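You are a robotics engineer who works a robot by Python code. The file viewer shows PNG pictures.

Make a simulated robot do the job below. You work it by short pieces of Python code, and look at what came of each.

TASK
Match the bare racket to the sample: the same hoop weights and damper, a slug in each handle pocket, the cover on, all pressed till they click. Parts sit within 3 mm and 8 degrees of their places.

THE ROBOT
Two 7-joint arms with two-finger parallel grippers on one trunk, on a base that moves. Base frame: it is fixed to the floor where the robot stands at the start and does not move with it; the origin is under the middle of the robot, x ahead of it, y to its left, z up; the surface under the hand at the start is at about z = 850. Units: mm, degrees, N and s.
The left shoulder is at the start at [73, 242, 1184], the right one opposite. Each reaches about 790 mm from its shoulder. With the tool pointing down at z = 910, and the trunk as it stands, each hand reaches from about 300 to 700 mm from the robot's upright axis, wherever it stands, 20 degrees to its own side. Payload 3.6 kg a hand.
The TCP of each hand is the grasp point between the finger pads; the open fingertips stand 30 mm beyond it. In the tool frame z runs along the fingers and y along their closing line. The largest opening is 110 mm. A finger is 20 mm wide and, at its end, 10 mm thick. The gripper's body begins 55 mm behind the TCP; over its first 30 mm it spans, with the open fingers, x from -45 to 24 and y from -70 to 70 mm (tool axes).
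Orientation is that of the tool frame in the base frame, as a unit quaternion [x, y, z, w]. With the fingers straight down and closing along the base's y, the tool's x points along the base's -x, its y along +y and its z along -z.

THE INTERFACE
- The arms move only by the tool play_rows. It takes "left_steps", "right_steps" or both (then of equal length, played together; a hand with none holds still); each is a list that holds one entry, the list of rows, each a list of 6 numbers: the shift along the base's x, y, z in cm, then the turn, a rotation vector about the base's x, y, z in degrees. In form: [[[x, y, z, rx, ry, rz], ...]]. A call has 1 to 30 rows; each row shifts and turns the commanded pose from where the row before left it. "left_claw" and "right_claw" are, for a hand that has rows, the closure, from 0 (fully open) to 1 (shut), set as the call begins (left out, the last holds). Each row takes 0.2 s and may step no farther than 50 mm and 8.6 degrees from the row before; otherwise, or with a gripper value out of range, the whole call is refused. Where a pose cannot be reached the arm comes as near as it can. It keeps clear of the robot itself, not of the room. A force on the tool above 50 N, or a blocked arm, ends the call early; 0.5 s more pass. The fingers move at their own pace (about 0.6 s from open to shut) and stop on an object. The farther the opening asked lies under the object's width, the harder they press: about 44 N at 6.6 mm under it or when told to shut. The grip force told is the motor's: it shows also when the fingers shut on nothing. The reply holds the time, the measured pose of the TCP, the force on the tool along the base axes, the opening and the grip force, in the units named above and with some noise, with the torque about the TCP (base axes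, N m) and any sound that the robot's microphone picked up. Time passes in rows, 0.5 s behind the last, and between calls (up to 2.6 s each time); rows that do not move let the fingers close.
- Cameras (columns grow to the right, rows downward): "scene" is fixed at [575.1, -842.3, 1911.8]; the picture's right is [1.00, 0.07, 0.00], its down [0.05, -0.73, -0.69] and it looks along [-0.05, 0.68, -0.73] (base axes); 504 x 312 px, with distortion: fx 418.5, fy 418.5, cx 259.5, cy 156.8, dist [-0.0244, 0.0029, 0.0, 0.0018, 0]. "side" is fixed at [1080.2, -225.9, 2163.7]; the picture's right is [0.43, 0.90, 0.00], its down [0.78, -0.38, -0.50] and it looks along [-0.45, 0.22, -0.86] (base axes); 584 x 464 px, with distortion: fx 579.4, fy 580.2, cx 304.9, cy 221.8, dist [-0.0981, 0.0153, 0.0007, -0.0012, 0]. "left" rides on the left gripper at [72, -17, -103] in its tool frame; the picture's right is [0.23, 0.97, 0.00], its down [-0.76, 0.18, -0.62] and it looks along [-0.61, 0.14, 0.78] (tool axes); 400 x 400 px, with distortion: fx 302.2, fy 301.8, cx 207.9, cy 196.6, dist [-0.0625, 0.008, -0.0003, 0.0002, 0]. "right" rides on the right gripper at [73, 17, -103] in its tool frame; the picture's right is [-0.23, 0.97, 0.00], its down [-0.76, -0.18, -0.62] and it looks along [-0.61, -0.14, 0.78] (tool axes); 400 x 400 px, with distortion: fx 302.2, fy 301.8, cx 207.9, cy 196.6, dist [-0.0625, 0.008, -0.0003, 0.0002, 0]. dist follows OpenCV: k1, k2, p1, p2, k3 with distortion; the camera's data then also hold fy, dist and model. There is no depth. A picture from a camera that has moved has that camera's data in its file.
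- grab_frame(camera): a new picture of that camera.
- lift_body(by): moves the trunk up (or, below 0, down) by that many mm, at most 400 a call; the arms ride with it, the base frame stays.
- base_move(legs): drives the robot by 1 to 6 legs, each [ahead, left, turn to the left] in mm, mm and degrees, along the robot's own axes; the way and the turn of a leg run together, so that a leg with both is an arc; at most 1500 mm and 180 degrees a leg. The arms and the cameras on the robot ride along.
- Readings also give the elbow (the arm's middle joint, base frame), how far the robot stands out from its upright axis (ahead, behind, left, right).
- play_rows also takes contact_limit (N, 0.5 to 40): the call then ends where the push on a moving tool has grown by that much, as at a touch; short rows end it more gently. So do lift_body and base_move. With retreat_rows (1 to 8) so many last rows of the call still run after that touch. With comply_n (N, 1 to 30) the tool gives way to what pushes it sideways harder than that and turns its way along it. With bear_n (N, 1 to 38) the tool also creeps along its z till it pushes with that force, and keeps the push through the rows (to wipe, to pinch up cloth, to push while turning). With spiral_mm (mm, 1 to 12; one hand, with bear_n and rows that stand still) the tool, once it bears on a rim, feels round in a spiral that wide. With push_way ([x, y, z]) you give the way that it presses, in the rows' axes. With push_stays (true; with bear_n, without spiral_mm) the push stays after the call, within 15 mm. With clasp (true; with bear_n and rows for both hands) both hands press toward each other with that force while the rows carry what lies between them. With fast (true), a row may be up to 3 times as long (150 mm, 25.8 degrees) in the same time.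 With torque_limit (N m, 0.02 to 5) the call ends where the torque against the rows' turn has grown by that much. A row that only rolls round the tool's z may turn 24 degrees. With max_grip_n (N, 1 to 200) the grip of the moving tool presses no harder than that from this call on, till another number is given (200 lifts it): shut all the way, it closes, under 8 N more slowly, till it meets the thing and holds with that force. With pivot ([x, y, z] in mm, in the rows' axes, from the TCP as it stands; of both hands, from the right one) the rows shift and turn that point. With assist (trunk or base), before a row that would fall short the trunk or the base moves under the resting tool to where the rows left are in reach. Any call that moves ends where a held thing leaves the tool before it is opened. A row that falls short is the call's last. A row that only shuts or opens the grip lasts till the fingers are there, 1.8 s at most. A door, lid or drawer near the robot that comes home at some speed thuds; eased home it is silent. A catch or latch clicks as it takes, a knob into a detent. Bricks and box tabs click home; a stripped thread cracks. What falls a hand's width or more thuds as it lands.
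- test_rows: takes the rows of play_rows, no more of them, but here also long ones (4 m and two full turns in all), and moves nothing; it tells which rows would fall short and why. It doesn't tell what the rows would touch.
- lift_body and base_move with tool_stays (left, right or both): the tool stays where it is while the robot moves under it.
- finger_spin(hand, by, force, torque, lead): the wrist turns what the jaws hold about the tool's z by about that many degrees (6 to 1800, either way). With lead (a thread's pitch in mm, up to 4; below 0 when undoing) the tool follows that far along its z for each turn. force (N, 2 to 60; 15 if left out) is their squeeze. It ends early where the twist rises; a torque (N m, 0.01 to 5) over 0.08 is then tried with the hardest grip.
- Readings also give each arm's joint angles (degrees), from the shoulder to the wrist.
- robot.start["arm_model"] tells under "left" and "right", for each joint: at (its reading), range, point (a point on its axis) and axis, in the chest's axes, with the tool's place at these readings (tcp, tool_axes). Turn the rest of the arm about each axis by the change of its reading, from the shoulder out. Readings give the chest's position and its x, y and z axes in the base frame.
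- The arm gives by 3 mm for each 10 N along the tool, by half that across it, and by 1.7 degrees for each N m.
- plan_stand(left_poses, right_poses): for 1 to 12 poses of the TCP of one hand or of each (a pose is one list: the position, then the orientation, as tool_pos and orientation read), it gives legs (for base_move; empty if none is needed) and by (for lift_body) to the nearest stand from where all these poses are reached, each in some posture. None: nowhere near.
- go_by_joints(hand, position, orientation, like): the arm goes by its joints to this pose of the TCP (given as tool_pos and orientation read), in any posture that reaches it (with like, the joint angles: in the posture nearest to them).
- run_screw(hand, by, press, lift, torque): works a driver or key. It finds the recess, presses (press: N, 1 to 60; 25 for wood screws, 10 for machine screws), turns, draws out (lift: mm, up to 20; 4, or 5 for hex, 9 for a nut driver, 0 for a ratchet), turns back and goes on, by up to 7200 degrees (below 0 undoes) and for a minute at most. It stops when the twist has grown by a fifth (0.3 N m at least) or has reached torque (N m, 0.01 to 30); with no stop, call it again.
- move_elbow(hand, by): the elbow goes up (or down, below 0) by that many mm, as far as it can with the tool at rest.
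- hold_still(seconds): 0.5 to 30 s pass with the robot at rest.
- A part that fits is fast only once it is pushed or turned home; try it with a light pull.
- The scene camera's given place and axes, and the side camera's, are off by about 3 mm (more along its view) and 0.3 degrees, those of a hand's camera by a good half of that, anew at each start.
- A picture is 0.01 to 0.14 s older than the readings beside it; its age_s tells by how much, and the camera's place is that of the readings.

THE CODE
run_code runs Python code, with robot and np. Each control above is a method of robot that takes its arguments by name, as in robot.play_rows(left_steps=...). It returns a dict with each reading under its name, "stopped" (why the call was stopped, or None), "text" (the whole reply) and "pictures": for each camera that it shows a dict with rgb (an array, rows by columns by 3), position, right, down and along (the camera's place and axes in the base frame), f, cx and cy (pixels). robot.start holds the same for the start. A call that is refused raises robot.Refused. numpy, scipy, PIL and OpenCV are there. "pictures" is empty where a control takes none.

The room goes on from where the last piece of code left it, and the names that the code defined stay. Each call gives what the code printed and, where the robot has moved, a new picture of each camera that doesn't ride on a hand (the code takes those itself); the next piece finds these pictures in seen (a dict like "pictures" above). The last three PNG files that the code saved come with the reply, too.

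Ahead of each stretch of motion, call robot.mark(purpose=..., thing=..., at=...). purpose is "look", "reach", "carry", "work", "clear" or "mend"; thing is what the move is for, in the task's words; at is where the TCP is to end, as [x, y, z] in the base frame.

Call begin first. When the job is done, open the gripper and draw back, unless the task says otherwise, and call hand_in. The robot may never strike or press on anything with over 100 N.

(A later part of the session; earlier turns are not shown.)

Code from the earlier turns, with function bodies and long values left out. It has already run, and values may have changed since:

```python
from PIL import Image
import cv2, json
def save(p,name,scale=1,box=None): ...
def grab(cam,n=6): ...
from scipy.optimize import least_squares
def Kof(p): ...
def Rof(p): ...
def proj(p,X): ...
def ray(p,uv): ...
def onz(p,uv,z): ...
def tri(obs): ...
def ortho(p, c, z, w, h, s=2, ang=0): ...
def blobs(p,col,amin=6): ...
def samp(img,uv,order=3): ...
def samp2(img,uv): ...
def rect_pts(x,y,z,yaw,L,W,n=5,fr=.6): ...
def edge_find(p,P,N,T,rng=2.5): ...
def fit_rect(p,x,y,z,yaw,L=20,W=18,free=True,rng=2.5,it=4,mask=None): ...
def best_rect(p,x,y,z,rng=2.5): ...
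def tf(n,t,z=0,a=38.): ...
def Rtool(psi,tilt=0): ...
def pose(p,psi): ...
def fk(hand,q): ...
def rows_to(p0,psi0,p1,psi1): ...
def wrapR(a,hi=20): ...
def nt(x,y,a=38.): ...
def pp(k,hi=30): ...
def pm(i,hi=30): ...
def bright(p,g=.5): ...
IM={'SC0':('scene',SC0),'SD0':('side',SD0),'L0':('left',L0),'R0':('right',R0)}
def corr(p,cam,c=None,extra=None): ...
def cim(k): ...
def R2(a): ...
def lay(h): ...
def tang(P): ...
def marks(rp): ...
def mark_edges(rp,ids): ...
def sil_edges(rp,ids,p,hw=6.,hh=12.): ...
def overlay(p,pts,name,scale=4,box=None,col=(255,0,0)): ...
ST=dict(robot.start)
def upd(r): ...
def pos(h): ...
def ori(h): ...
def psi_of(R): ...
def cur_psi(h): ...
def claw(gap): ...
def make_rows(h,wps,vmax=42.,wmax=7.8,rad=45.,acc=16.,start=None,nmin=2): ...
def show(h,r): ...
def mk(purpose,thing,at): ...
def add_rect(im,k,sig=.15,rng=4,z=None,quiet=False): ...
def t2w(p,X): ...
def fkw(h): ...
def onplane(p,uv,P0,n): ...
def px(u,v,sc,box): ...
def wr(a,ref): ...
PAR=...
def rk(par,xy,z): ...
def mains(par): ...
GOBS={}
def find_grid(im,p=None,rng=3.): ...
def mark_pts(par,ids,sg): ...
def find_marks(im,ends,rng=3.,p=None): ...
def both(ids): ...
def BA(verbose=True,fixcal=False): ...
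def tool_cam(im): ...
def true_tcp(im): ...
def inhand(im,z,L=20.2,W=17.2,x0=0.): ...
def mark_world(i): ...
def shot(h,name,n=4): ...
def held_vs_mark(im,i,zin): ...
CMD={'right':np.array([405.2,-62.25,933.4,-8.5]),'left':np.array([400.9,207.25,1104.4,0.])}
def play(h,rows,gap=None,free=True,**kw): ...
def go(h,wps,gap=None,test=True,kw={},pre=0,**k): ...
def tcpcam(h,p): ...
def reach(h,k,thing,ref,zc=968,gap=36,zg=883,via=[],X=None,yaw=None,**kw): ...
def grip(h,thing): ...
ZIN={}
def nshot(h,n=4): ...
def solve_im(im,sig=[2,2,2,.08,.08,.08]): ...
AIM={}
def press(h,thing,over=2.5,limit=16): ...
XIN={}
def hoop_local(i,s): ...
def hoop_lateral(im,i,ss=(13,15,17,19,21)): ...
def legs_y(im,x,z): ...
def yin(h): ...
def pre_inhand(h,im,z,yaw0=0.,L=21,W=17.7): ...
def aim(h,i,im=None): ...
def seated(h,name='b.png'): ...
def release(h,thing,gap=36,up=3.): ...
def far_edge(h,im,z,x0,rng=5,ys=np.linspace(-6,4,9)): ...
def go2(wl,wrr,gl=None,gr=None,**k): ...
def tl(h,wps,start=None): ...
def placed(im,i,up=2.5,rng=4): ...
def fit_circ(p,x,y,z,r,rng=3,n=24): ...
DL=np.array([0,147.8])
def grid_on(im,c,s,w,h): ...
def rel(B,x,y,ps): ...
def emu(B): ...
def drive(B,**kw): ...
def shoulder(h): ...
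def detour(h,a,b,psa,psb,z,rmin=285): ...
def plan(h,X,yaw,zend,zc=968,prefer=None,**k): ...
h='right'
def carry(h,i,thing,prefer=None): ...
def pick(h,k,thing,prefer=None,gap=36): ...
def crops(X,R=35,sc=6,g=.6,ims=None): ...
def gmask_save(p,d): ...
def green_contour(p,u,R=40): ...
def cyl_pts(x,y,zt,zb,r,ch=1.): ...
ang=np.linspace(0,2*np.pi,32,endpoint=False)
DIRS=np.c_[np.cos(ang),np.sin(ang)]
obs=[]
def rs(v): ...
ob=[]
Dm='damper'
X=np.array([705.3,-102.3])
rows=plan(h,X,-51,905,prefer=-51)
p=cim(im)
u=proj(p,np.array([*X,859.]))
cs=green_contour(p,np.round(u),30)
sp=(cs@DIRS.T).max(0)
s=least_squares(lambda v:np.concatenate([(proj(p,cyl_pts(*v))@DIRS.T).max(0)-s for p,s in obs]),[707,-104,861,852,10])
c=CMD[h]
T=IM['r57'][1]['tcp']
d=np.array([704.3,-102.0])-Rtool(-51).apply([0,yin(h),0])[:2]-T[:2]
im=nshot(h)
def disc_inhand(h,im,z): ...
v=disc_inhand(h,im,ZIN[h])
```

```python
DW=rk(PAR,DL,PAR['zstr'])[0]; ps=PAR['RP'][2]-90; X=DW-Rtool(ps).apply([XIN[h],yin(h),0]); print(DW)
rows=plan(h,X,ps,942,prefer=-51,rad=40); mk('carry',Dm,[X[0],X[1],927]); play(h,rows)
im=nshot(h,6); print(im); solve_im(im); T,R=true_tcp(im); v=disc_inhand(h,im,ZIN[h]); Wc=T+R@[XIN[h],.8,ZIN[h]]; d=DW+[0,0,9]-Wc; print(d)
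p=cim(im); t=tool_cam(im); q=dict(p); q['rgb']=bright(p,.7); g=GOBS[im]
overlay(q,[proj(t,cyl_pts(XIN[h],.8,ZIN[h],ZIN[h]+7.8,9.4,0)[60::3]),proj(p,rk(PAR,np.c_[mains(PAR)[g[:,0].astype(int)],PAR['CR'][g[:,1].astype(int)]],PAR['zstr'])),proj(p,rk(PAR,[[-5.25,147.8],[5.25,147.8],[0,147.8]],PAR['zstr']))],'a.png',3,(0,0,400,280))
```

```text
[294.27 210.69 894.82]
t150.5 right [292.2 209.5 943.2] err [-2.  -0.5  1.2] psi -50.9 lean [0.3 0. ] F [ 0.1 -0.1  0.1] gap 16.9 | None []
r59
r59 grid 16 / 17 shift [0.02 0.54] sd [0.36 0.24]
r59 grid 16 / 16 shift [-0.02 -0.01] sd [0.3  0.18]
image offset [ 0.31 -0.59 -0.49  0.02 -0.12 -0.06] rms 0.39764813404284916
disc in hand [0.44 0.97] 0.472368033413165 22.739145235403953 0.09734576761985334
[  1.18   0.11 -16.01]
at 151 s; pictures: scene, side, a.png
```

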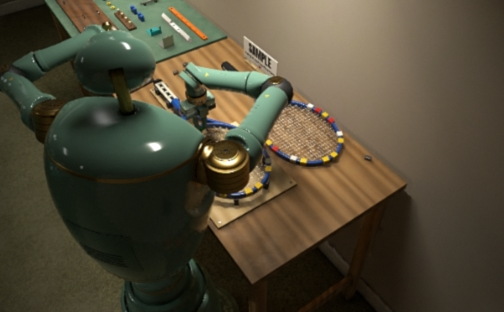

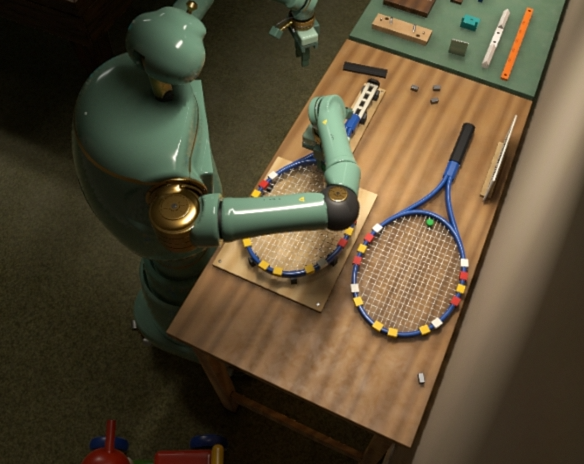

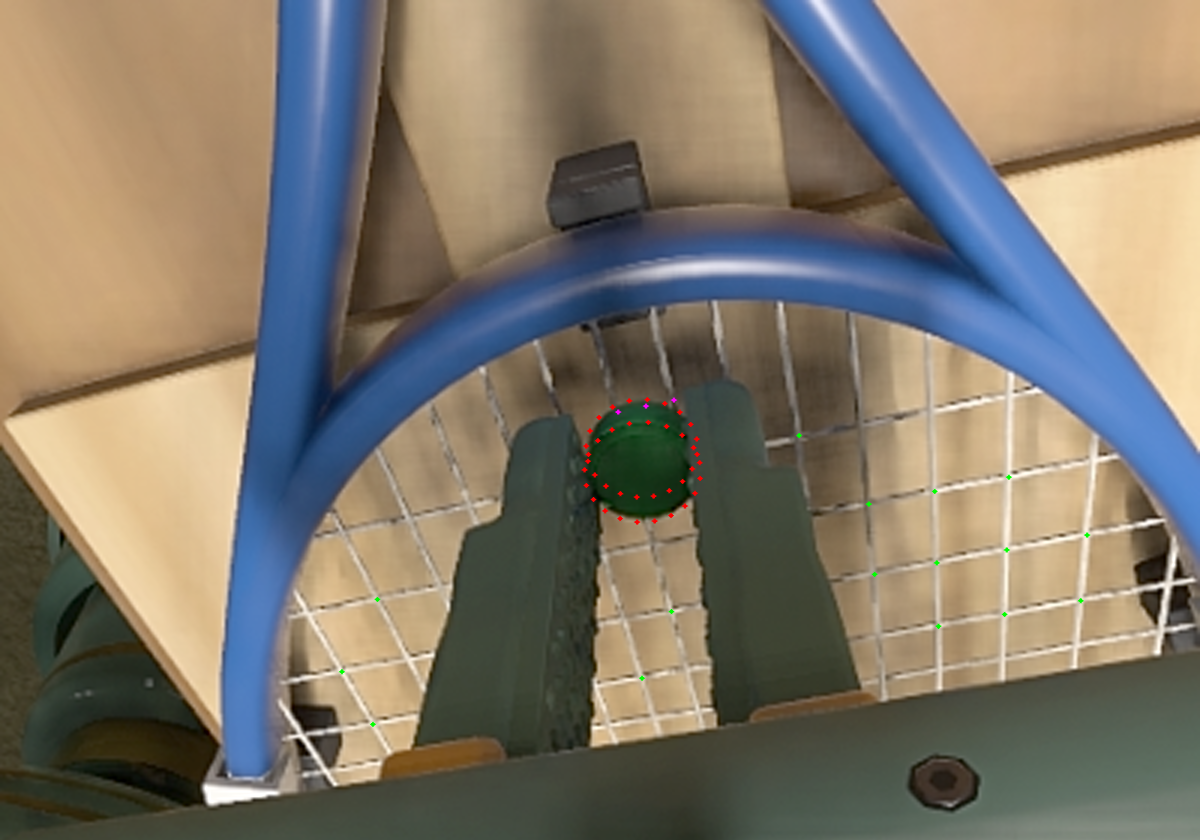

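```python
d=d+Rtool(ps).apply([0,-.3,0]); AIM[h]=(None,d,0.,im); ok=press(h,Dm,over=2.,limit=14)
im=nshot(h,6); solve_im(im); T,R=true_tcp(im); Wc=T+R@[XIN[h],.8,ZIN[h]]; print('damper in racket frame',(Wc[:2]-PAR['RP'][:2])@R2(PAR['RP'][2]),Wc[2]-PAR['zstr'])
save(bright(IM[im][1],.6),'a.png',5,(130,80,300,220))
```

```text
t152.6 right [293.1 211.  929.6] err [-1.6  1.2  5.4] psi -50.8 lean [0.3 0.3] F [-1.9 -0.1  1.4] gap 16.9 | stopped in row 6 (right hand): the force on the tool changed by as much as was asked; the commanded pose now lies on the row's line, as far along as the tool got ['heard: snap', "stopped in row 6 (right hand): the force on the tool changed by as much as was asked; the commanded pose now lies on the row's line, as far along as the tool got"]
r60 grid 12 / 12 shift [ 0.53 -0.74] sd [0.41 0.26]
r60 grid 10 / 10 shift [-0.11 -0.02] sd [0.33 0.17]
image offset [-0.75  0.   -0.4   0.04 -0.09 -0.07] rms 0.4409039243628769
damper in racket frame [ -0.2  149.48] [11.8]
at 153 s; pictures: scene, side, a.png
```

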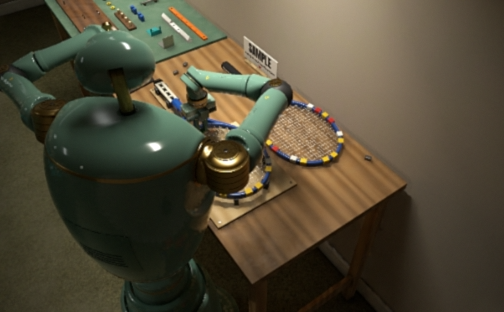

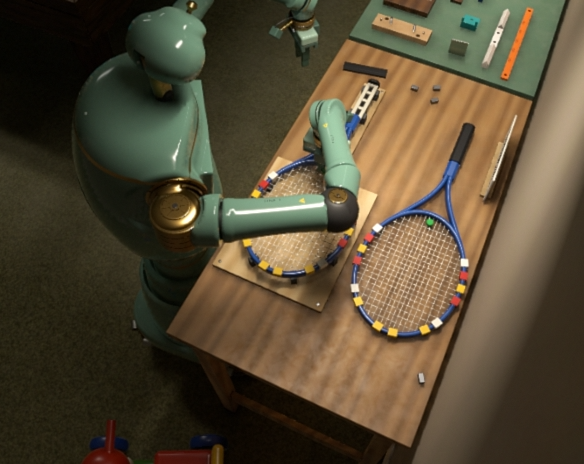

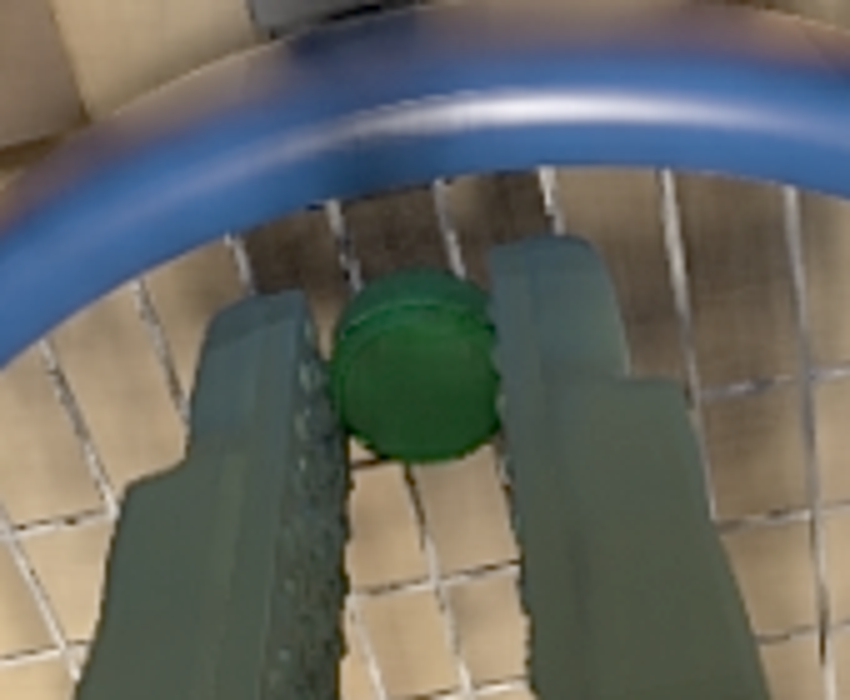

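```python
mk('work',Dm,CMD[h][:3]+[0,0,2]); r=play(h,[[0,0,.11,0,0,0]]*2+[[0.]*6]*2,free=False)
im2=nshot(h,6); a=bright(IM[im][1],.6); b=bright(IM[im2][1],.6)
d_=np.abs(a.astype(int)-b).sum(2).clip(0,255).astype(np.uint8); save(np.repeat(d_[:280,:,None],3,2),'a.png',2)
```

```text
t153.5 right [294.5 210.4 930. ] err [ 1.1 -0.6 -1.4] psi -50.8 lean [0.3 0.3] F [-4.1  1.4 -1.8] gap 16.9 | None []
at 154 s; pictures: scene, side, a.png
```

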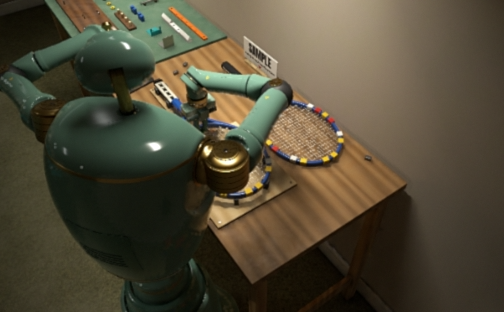

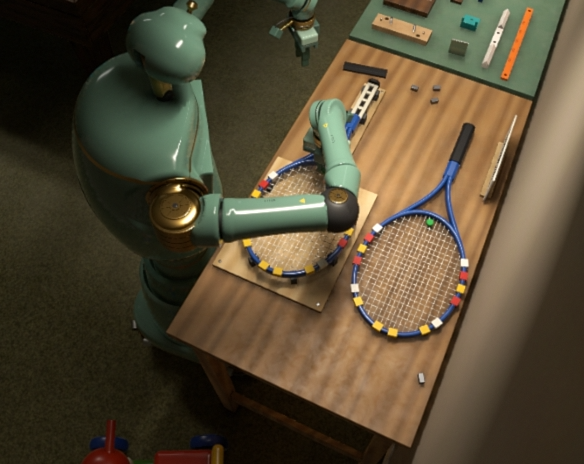

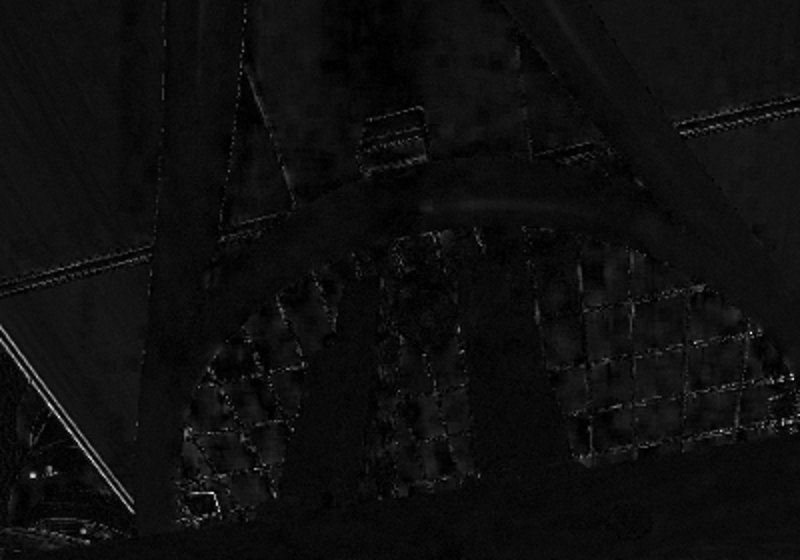

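```python
mk('clear',Dm,CMD[h][:3]-[0,0,1.5]); r=play(h,[[0,0,-.15,0,0,0]],free=False); r=play(h,[[0.]*6],gap=27,free=False)
def box_pts(x,y,yaw,zt,zb,L,W):
    c=np.array([[i*L/2,j*W/2] for i in(-1,1) for j in(-1,1)])@R2(yaw).T+[x,y]
    return np.r_[np.c_[c,np.full(4,zt)],np.c_[c,np.full(4,zb)]]
def cpx(im,X,u,v,R=35,sc=6): return proj(cim(im),np.array(X,float))+(np.array([u,v])+.5)/sc-.5-(R-.5)
X0=[878,163,857]
o53=[cpx('r53',X0,u-840,v) for u,v in[(953,99),(1238,190),(1147,351),(880,258),(900,45)]]
o33=[cpx('r33',X0,u,v) for u,v in[(266,128),(142,322),(188,40),(77,232)]]
for z in(860,862,864): print(z,onz(cim('r53'),np.array(o53[:4]),z)[:,:2].ravel(),onz(cim('r33'),np.array(o33[:2]),z)[:,:2].ravel())
print(onz(cim('r53'),o53[4],849.1),onz(cim('r33'),np.array(o33[2:]),849.1))
# handle in the racket's frame
ims=[ortho(cim(k),rk(PAR,[0,440],0)[0],z,90,200,5,PAR['RP'][2]) for z in(896,) for k in('SD1','SD4','SC2','SC4')]
Image.fromarray(np.concatenate(ims,1)).save('a.png')
```

```text
t153.9 right [293.4 211.9 929. ] err [ 0.   0.9 -0.9] psi -50.9 lean [0.3 0.4] F [-3.   2.2  0.1] gap 16.9 | None []
t154.5 right [295.4 209.6 930.6] err [ 2.  -1.4  0.7] psi -50.9 lean [ 0.4 -0.2] F [ 0.1 -0.3  0.6] gap 26.9 | None []
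860 [869.49 171.83 890.05 164.36 885.48 153.16 865.35 161.45] [867.45 164.86 887.58 156.92]
862 [868.91 172.34 889.15 164.99 884.65 153.96 864.83 162.12] [865.87 163.64 885.68 155.83]
864 [868.33 172.85 888.26 165.61 883.83 154.76 864.32 162.79] [864.29 162.41 883.78 154.73]
[868.47 173.06 849.1 ] [[864.73 162.77 849.1 ]
 [884.83 155.04 849.1 ]]
at 155 s; pictures: scene, side, a.png
```

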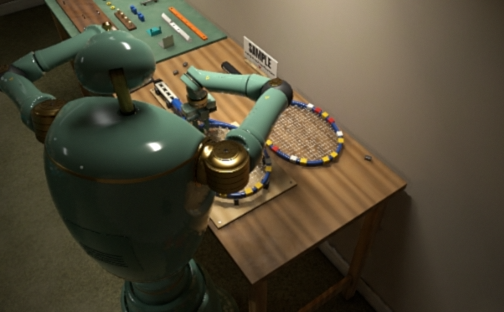

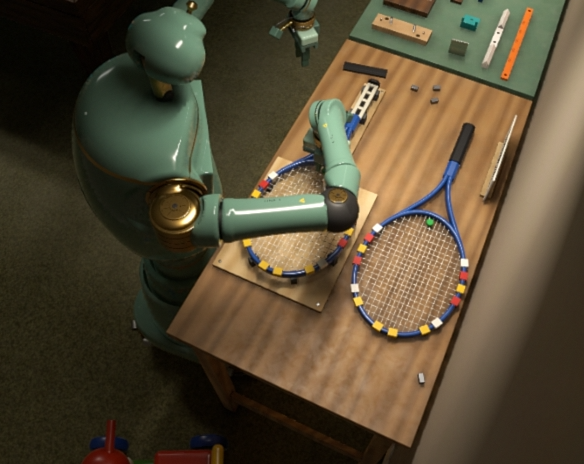

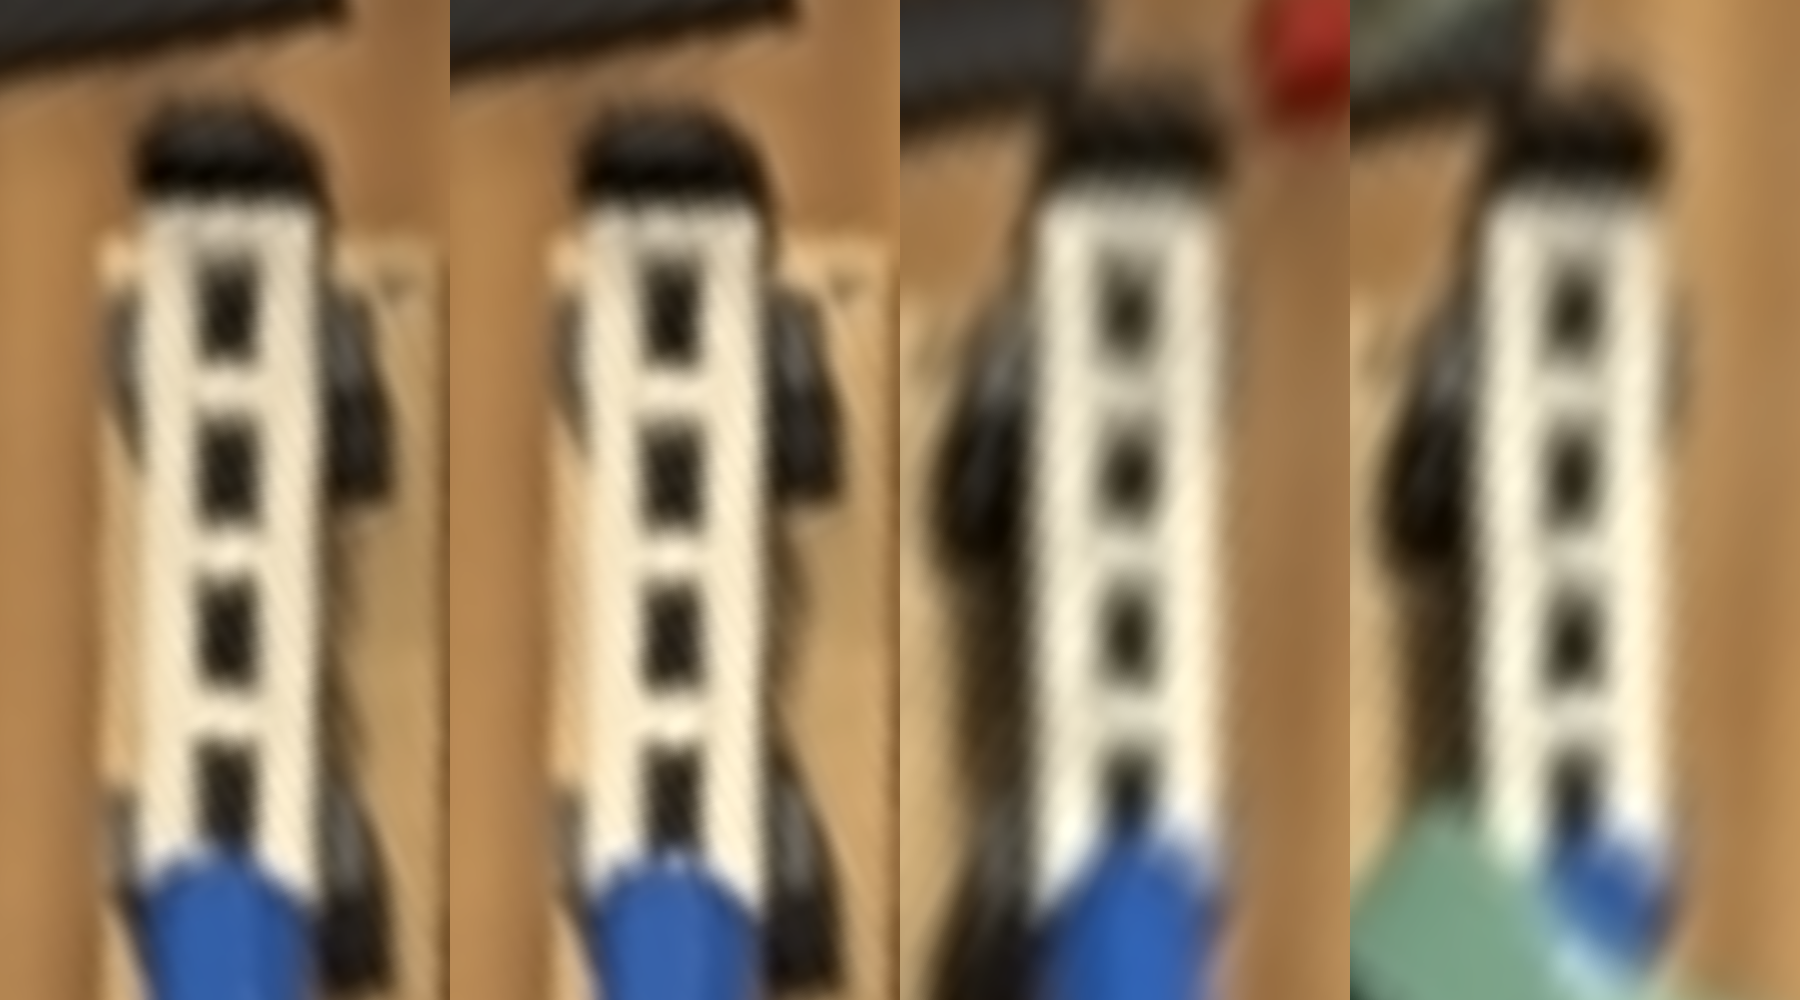

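```python
Sl='slug'; PY=[381.,413.2,445.6,478.]
B=np.array(ST['robot x, y, heading'],float); Cst=np.r_[tf(-40,170,a=39.2)[:2],39.2]; print(Cst)
def c2b(x,y,ps): v=(np.array([x,y])-Cst[:2])@R2(Cst[2]); w=R2(B[2])@v+B[:2]; return w[0],w[1],ps-Cst[2]+B[2]
for nm,(x,y),ps,z in[('S1',(111,610),39,888),('S2',(140,672),60,888),('S3',(181,637),72,888),('cover',(-12,510),49,885),('cover',(-12,510),229-360,885)]+[('P%d'%i,rk(PAR,[0,PY[i]],0)[0][:2],a,925) for i in(1,3) for a in(129,-51)]:
    X,Y_,p_=c2b(x,y,ps); print(nm,ps,tl('left',[[X,Y_,968,p_],[X,Y_,z,p_]])[:120])
X=np.array([876.3,163.8]); rows=plan(h,X,-21,912,prefer=-21); mk('reach',Sl,[*X,888]); play(h,rows,30)
im=nshot(h); print(im,ST['chest position']); save(bright(IM[im][1],.7),'a.png',5,(140,70,290,200))
v,e,E=fit_rect(cim(im),X[0],X[1],863.3,-21,21,11,True,5); print(v,e,IM[im][1]['tcp'],CMD[h])
```

```text
[-138.44  106.46   39.2 ]
S1 39 every row is in reach
S2 60 every row is in reach
S3 72 every row is in reach
cover 49 every row is in reach
cover -131 every row is in reach
P1 129 left hand would fall short: row 1, 2 (row 1: the arm would meet the other arm; short by 71.0 mm and 21.0 degrees; the la
P1 -51 left hand would fall short: row 1, 2 (row 1: the arm would meet the other arm; short by 22.0 mm and 8.0 degrees; the las
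P3 129 left hand would fall short: row 1, 2 (row 1: the arm would meet the other arm; short by 9.0 mm and 3.0 degrees; another 
P3 -51 every row is in reach
t158.8 right [873.5 162.5 920.8] err [-2.8 -1.3  8.8] psi -20.9 lean [ 3.5 -3. ] F [-19.1 -17.4  15. ] gap 30.3 | None []
r62 [209.5, -159.7, 1184.7]
[877.19 163.94 -20.29  20.73  10.22] 0.13003396149158097 [874.01 162.28 921.17] [876.3 163.8 912.  -21. ]
at 159 s; pictures: scene, side, a.png
```

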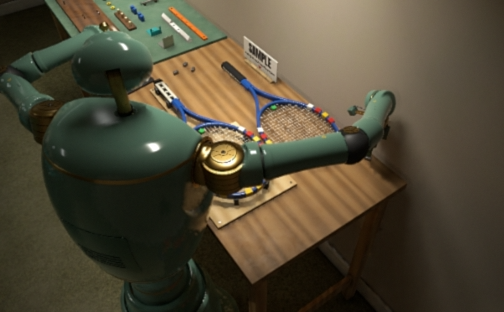

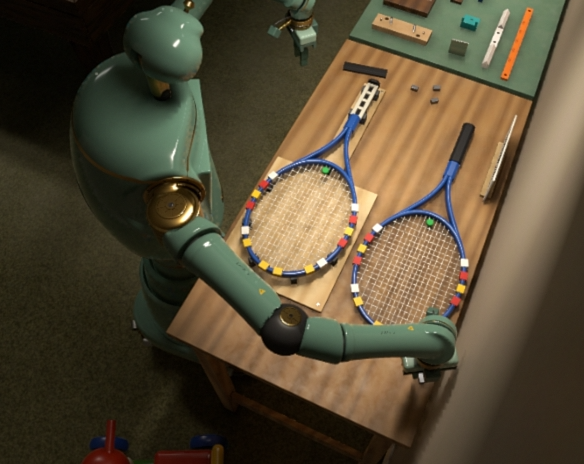

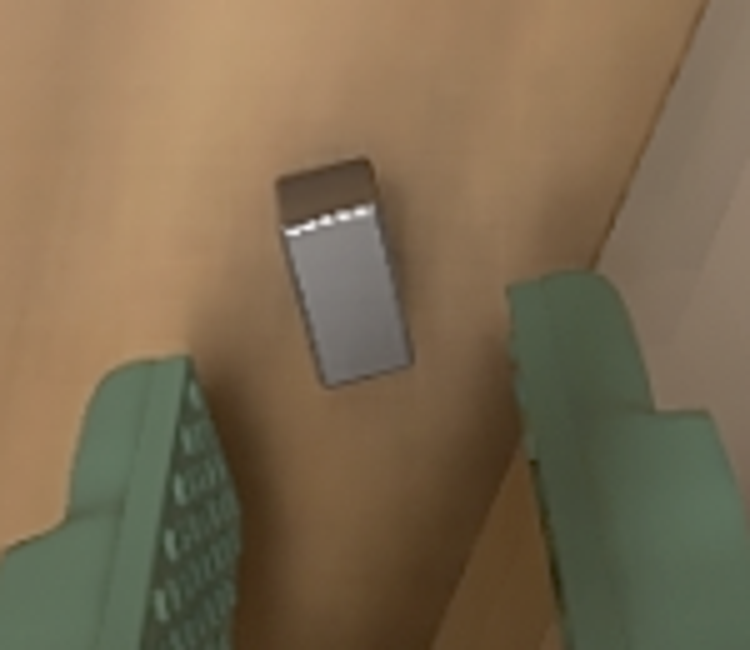

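```python
F=np.array(ST['right_contact_force']); Tq=np.array(ST['right_torque'])*1000; R=IM['r62'][1]['R']; print(F,Tq,ST['right_joint angles'],ST['right_elbow'])
r0=np.cross(F,Tq)/(F@F); u=F/np.linalg.norm(F); nvec=np.r_[R2(39.2)[:,0],0]
for s in(-40,-60,-80,0,40): P=r0+u*s; print(s,'tool',R.T@P,'n',(P+pos(h))@nvec,'z',P[2]+pos(h)[2])
p=cim('r62'); print('table edge',[nt(*onz(p,px(u,v,5,(140,70)),849)[:2],39.2) for u,v in[(708,0),(598,265),(527,430),(432,648)]])
sd_=cim('SD4'); print('wall-ish',[nt(*onz(sd_,uv,849)[:2],39.2) for uv in[(533,98),(411,446)]])
save(bright(IM['r62'][1],.5),'a.png',2)
SD5=grab('side',8); SC5=grab('scene',8); save(bright(SD5,.7),'b.png',7,(370,290,500,420)); save(bright(SC5,.7),'c.png',7,(320,70,430,190))
```

```text
[-19.1 -17.4  15. ] [ 1610. -1750.   100.] [99.8, 61.9, -108.8, 58.9, -106.0, 84.4, -112.2] [748.4, -101.6, 1178.4]
-40 tool [-32.09  71.24 -42.89] n 853.893079255457 z 969.550746701336
-60 tool [-39.65  85.88 -31.56] n 871.1636826121119 z 959.5092115742376
-80 tool [-47.22 100.53 -20.23] n 888.4342859687667 z 949.4676764471392
0 tool [-16.96  41.95 -65.55] n 819.3518725421471 z 989.6338169555329
40 tool [ -1.83  12.67 -88.21] n 784.8106658288373 z 1009.7168872097296
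table edge [array([ 815.53, -387.32]), array([ 815.92, -421.35]), array([ 815.89, -446.47]), array([ 815.72, -485.94])]
wall-ish [array([817.64, 534.7 ]), array([ 817.19, -575.15])]
at 159 s; pictures: a.png, b.png, c.png
```

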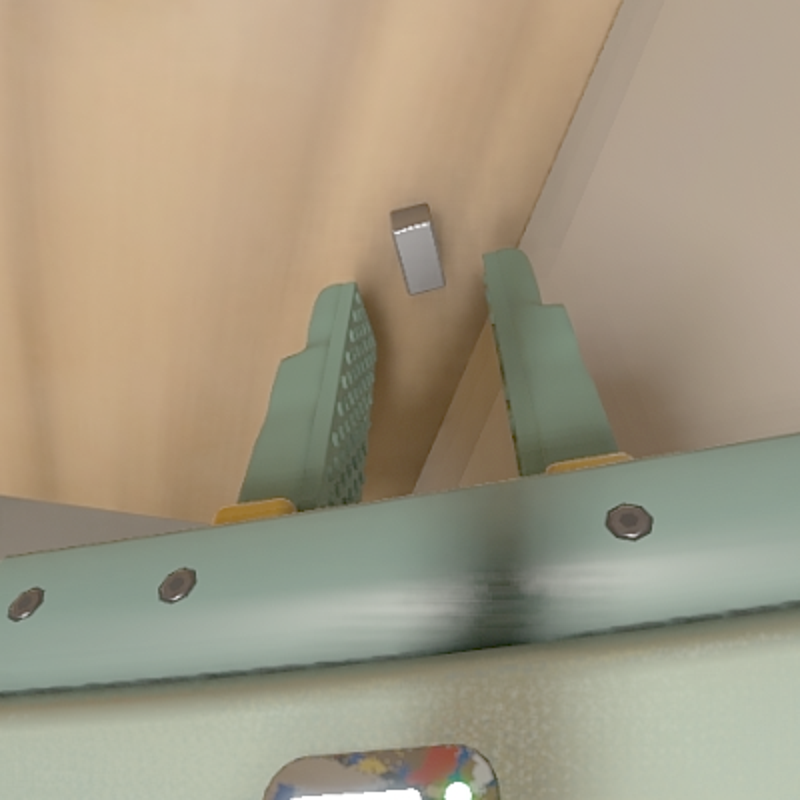

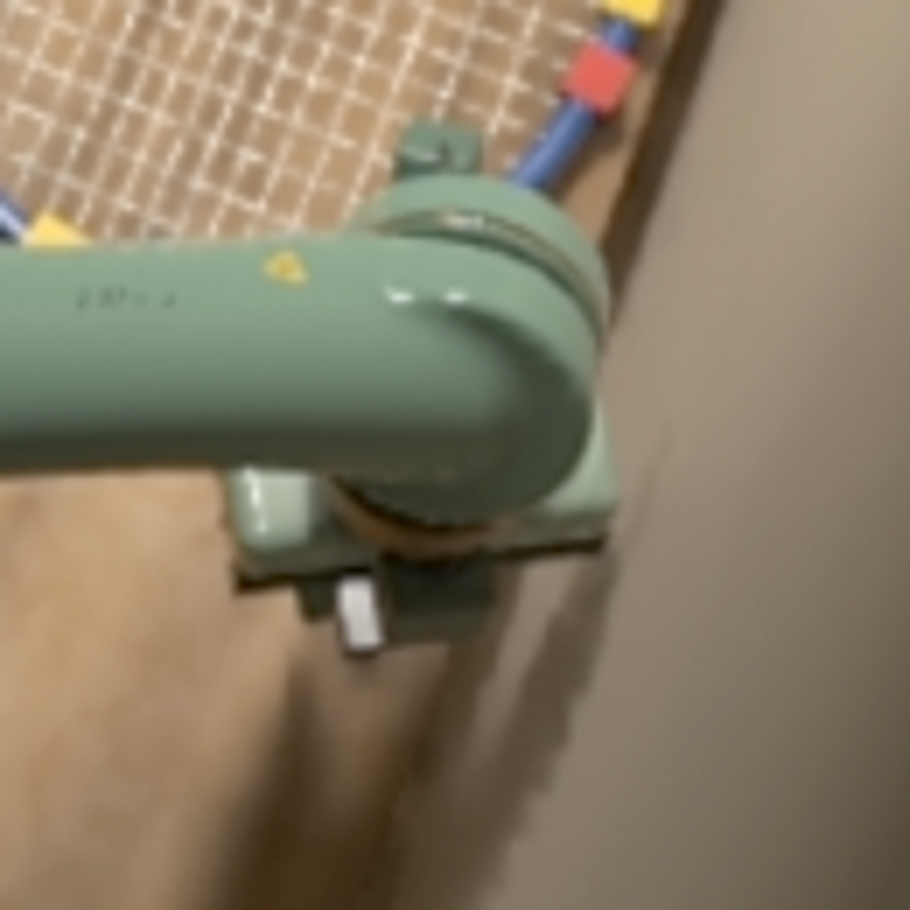

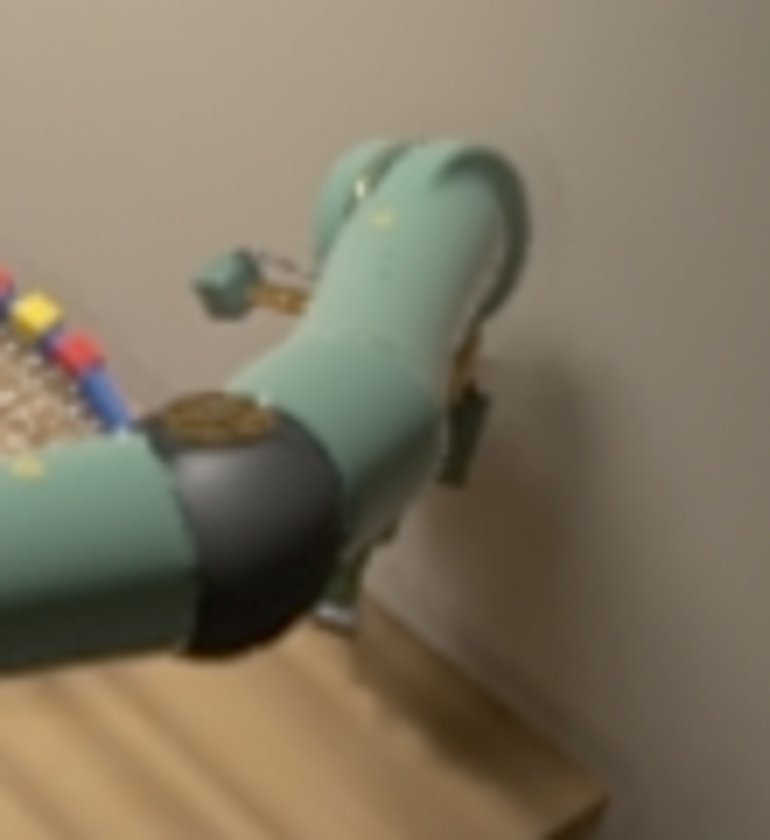

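```python
S4=np.array([876.9,163.9]); tgt=S4-16*R2(69)[:,0]; mk('mend',Sl,[*tgt,912]); d=tgt-CMD[h][:2]
r=play(h,[[d[0]/20,d[1]/20,0,0,0,0]]*2,gap=52,free=False)
im=nshot(h); save(bright(IM[im][1],.7),'a.png',2)
v,e,E=fit_rect(cim(im),S4[0],S4[1],863.3,-21,21,10.5,True,5); T,R=true_tcp(im); print(v,e,T,CMD[h],'slug in tool',R.T@(np.r_[v[:2],863.3]-T))
```

```text
t159.7 right [872.3 151.  911.5] err [ 1.1  2.  -0.5] psi -20.9 lean [ 0.2 -0.2] F [ 0.6 -0.7  0.1] gap 51.9 | None []
[876.05 164.29 -20.61  20.64  10.07] 0.16149598104555593 [872.93 150.61 911.64] [871.17 148.96 912.   -21.  ] slug in tool [ 1.96 13.69 48.4 ]
at 160 s; pictures: scene, side, a.png
```

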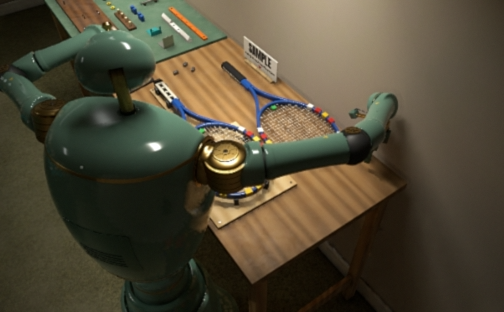

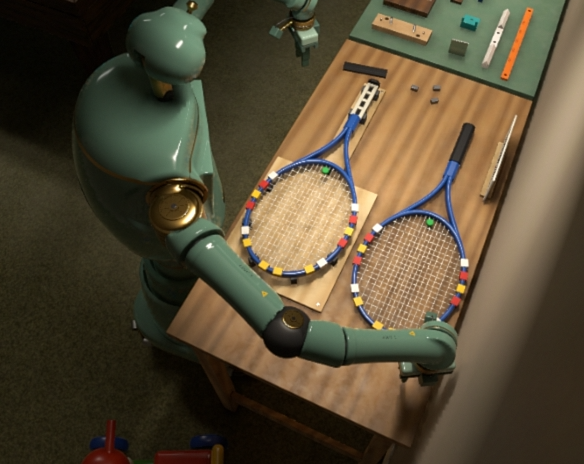

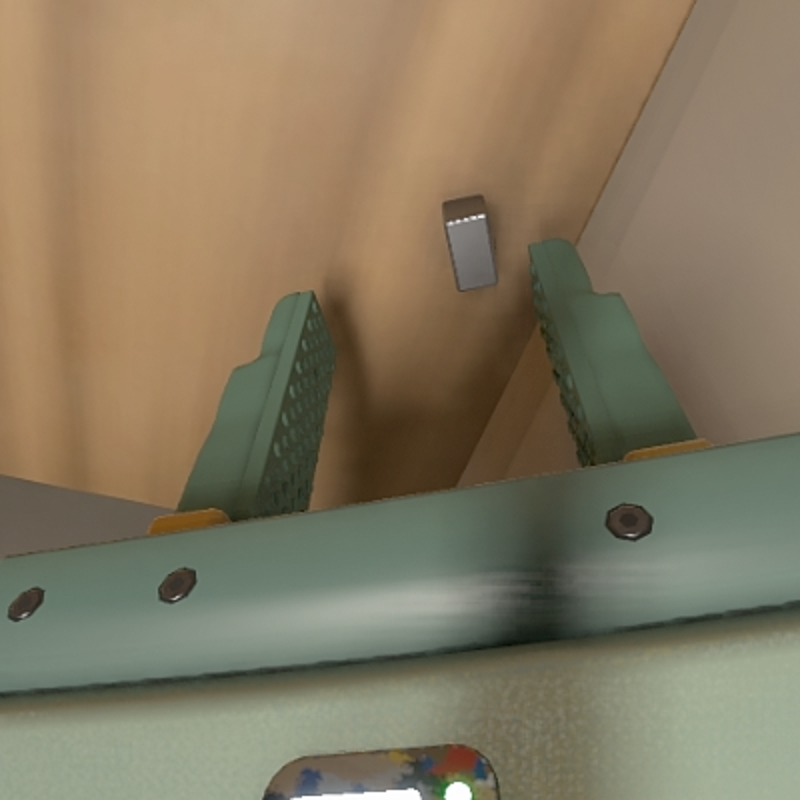

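```python
d=Rtool(-21).apply([2.,0,0]); mk('reach',Sl,CMD[h][:3]+d-[0,0,23.8])
r=play(h,[[d[0]/20,d[1]/20,-.5,0,0,0]]*2+[[0,0,-.5,0,0,0]]*2+[[0,0,-.38,0,0,0]],contact_limit=6,free=False)
assert not r['stopped']
r=play(h,[[0.]*6],gap=0); im=nshot(h,6); print(im); save(bright(IM[im][1],.7),'a.png',6,(140,100,290,220))
```

```text
t161.1 right [870.7 150.2 888.7] err [1.4 0.5 0.5] psi -20.9 lean [ 0.2 -0. ] F [-0.3 -0.5  0. ] gap 51.9 | None []
t161.9 right [869.8 150.6 889.1] err [0.5 0.9 0.9] psi -20.9 lean [ 0.2 -0. ] F [ 0.4 -0.6  0.7] gap 10.5 | None []
r64
at 162 s; pictures: scene, side, a.png
```

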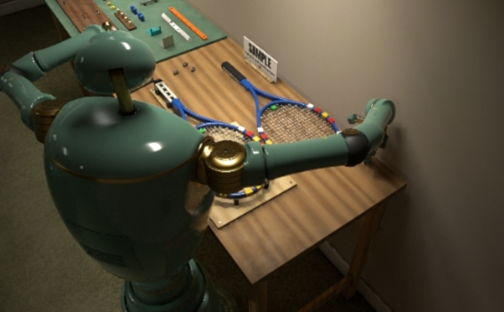

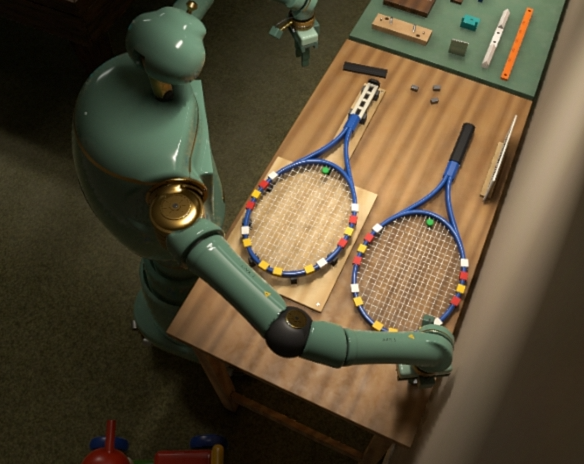

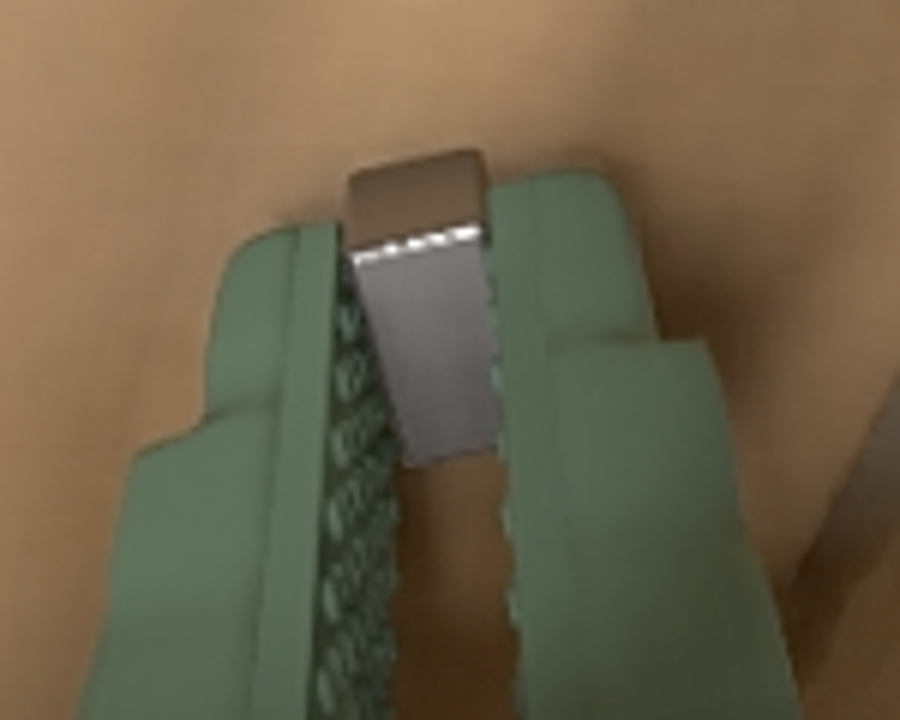

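```python
ZIN[h]=(CMD[h][2]+IM['r64'][1]['tcp'][2])/2-863.3
P1=rk(PAR,[0,PY[0]],895.5)[0]; mk('carry',Sl,[P1[0],P1[1],928]); c=CMD[h]; B=np.array(ST['robot x, y, heading'],float)
w=R2(B[2])@[405,-20]+B[:2]
go(h,[[c[0]-12,c[1]-8,985,c[3]],[w[0],w[1],985,B[2]-90]],rad=70)
r=drive(Cst); print(ST['right_finger_gap'])
im=nshot(h,6); print(im); save(bright(IM[im][1],.8),'a.png',2.2)
im=nshot('left',6); print(im); save(bright(IM[im][1],.8),'b.png',2.2)
```

```text
t165.8 right [320.7 177.5 984.8] err [ 0.3  1.5 -0.2] psi -14.9 lean [ 0.1 -0. ] F [ 0.1  0.5 -0.6] gap 10.5 | None []
leg [ 85.26 460.4 ] -35.8
[-139.8  106.9   39.7] None 169.1
right [184.7 348.4 985.4] [-0.1  -2.02  0.44] -50.77388170815357 -50.3 [0.0, -0.1, 0.0]
left [ -22.9  642.2 1019.5] [ 2.53  0.25 -0.04] 51.33582197865061 51.700063314728055 [0.0, 0.7, 0.2]
['trunk travel left (down, up): [-296.0, 467.0]', 'robot x, y, heading: [-139.8, 106.9, 39.7]', 'stands out: [483.0, 290.0, 595.0, 360.0]', 'chest position: [-97.4, 140.0, 1183.4]', 'chest axes: [[0.7625, 0.6291, -0.1512], [-0.6365, 0.7713, -0.0007], [0.1161, 0.0967, 0.9885]]']
10.5
r65
l66
at 169 s; pictures: scene, side, a.png, b.png
```

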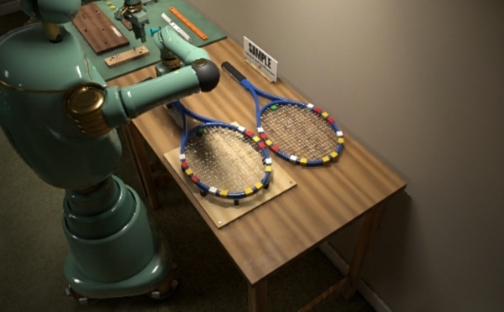

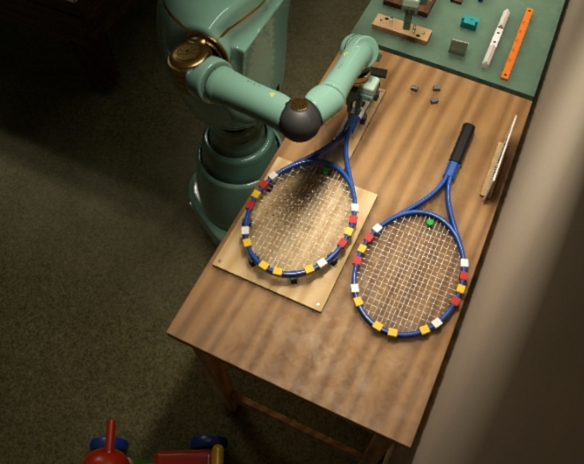

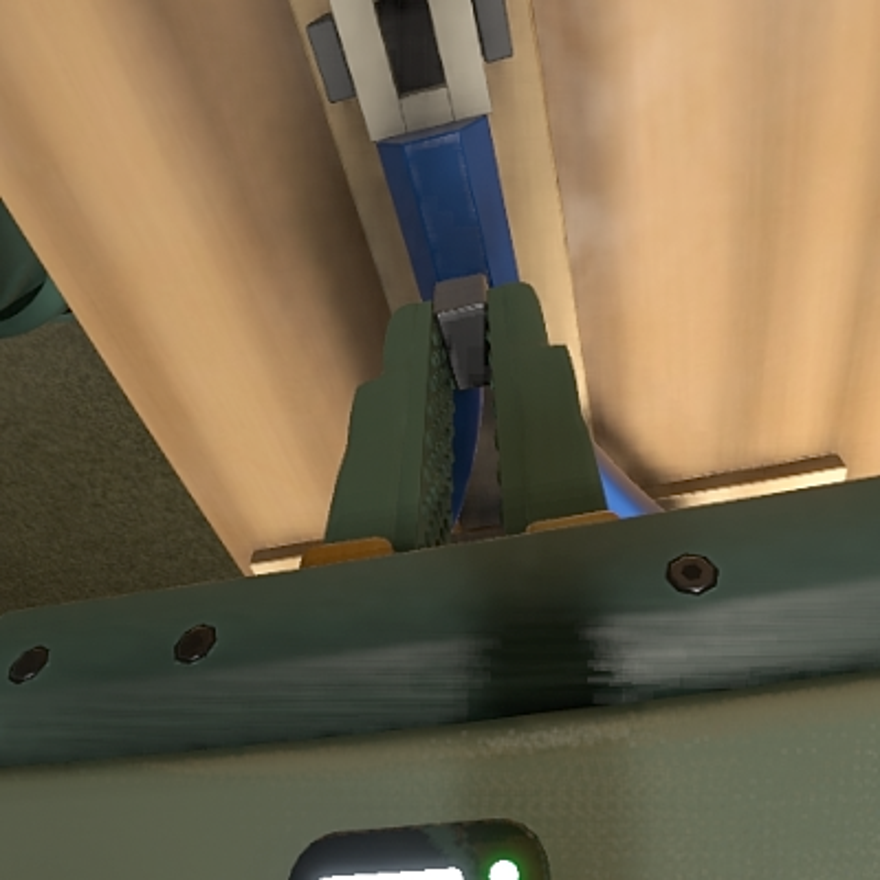

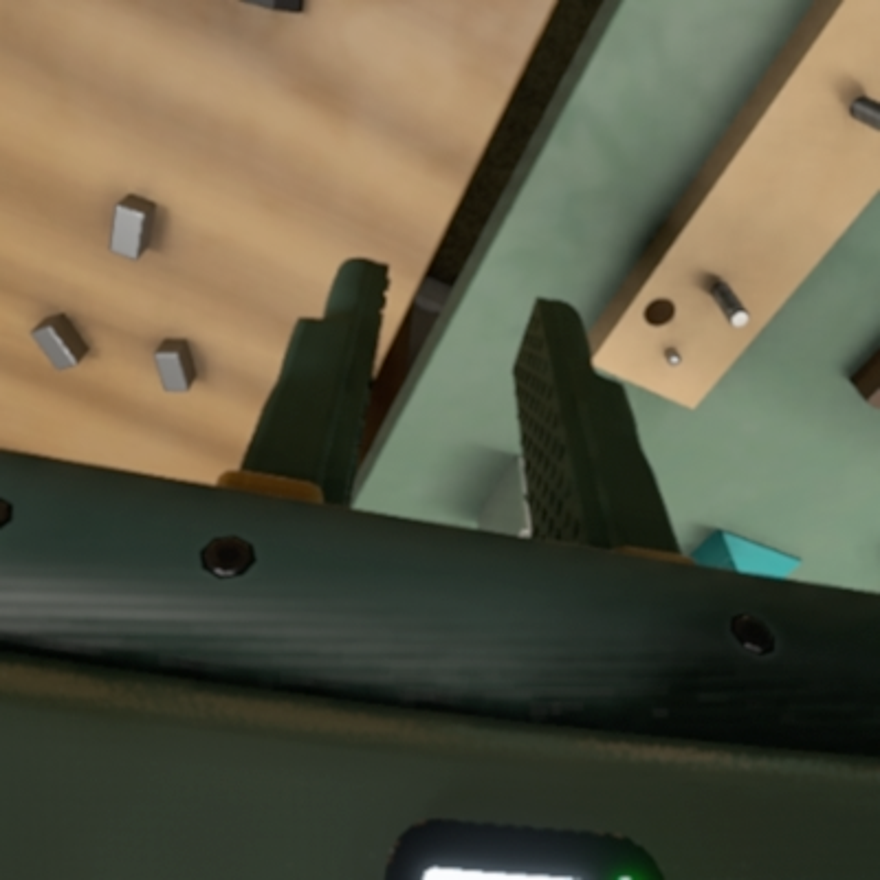

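```python
ps=PAR['RP'][2]-90; c=CMD[h]; go(h,[[P1[0],P1[1],975,ps],[P1[0],P1[1],952,ps]],rad=25)
im=nshot(h,8); print(im); save(bright(IM[im][1],.7),'a.png',4,(110,0,300,220))
c=rk(PAR,[0,405],0)[0]
Image.fromarray(np.concatenate([ortho(dict(cim(k),rgb=bright(IM[k][1],.7)),c,895.5,50,100,10,PAR['RP'][2]) for k in('r65',im)],1)).save('b.png')
```

```text
t170.3 right [149.7 392.1 951.8] err [ 2.6  0.6 -0.2] psi -50.8 lean [ 0.2 -0.1] F [ 0.5 -0.3  0.6] gap 10.5 | None []
r67
at 170 s; pictures: scene, side, a.png, b.png
```

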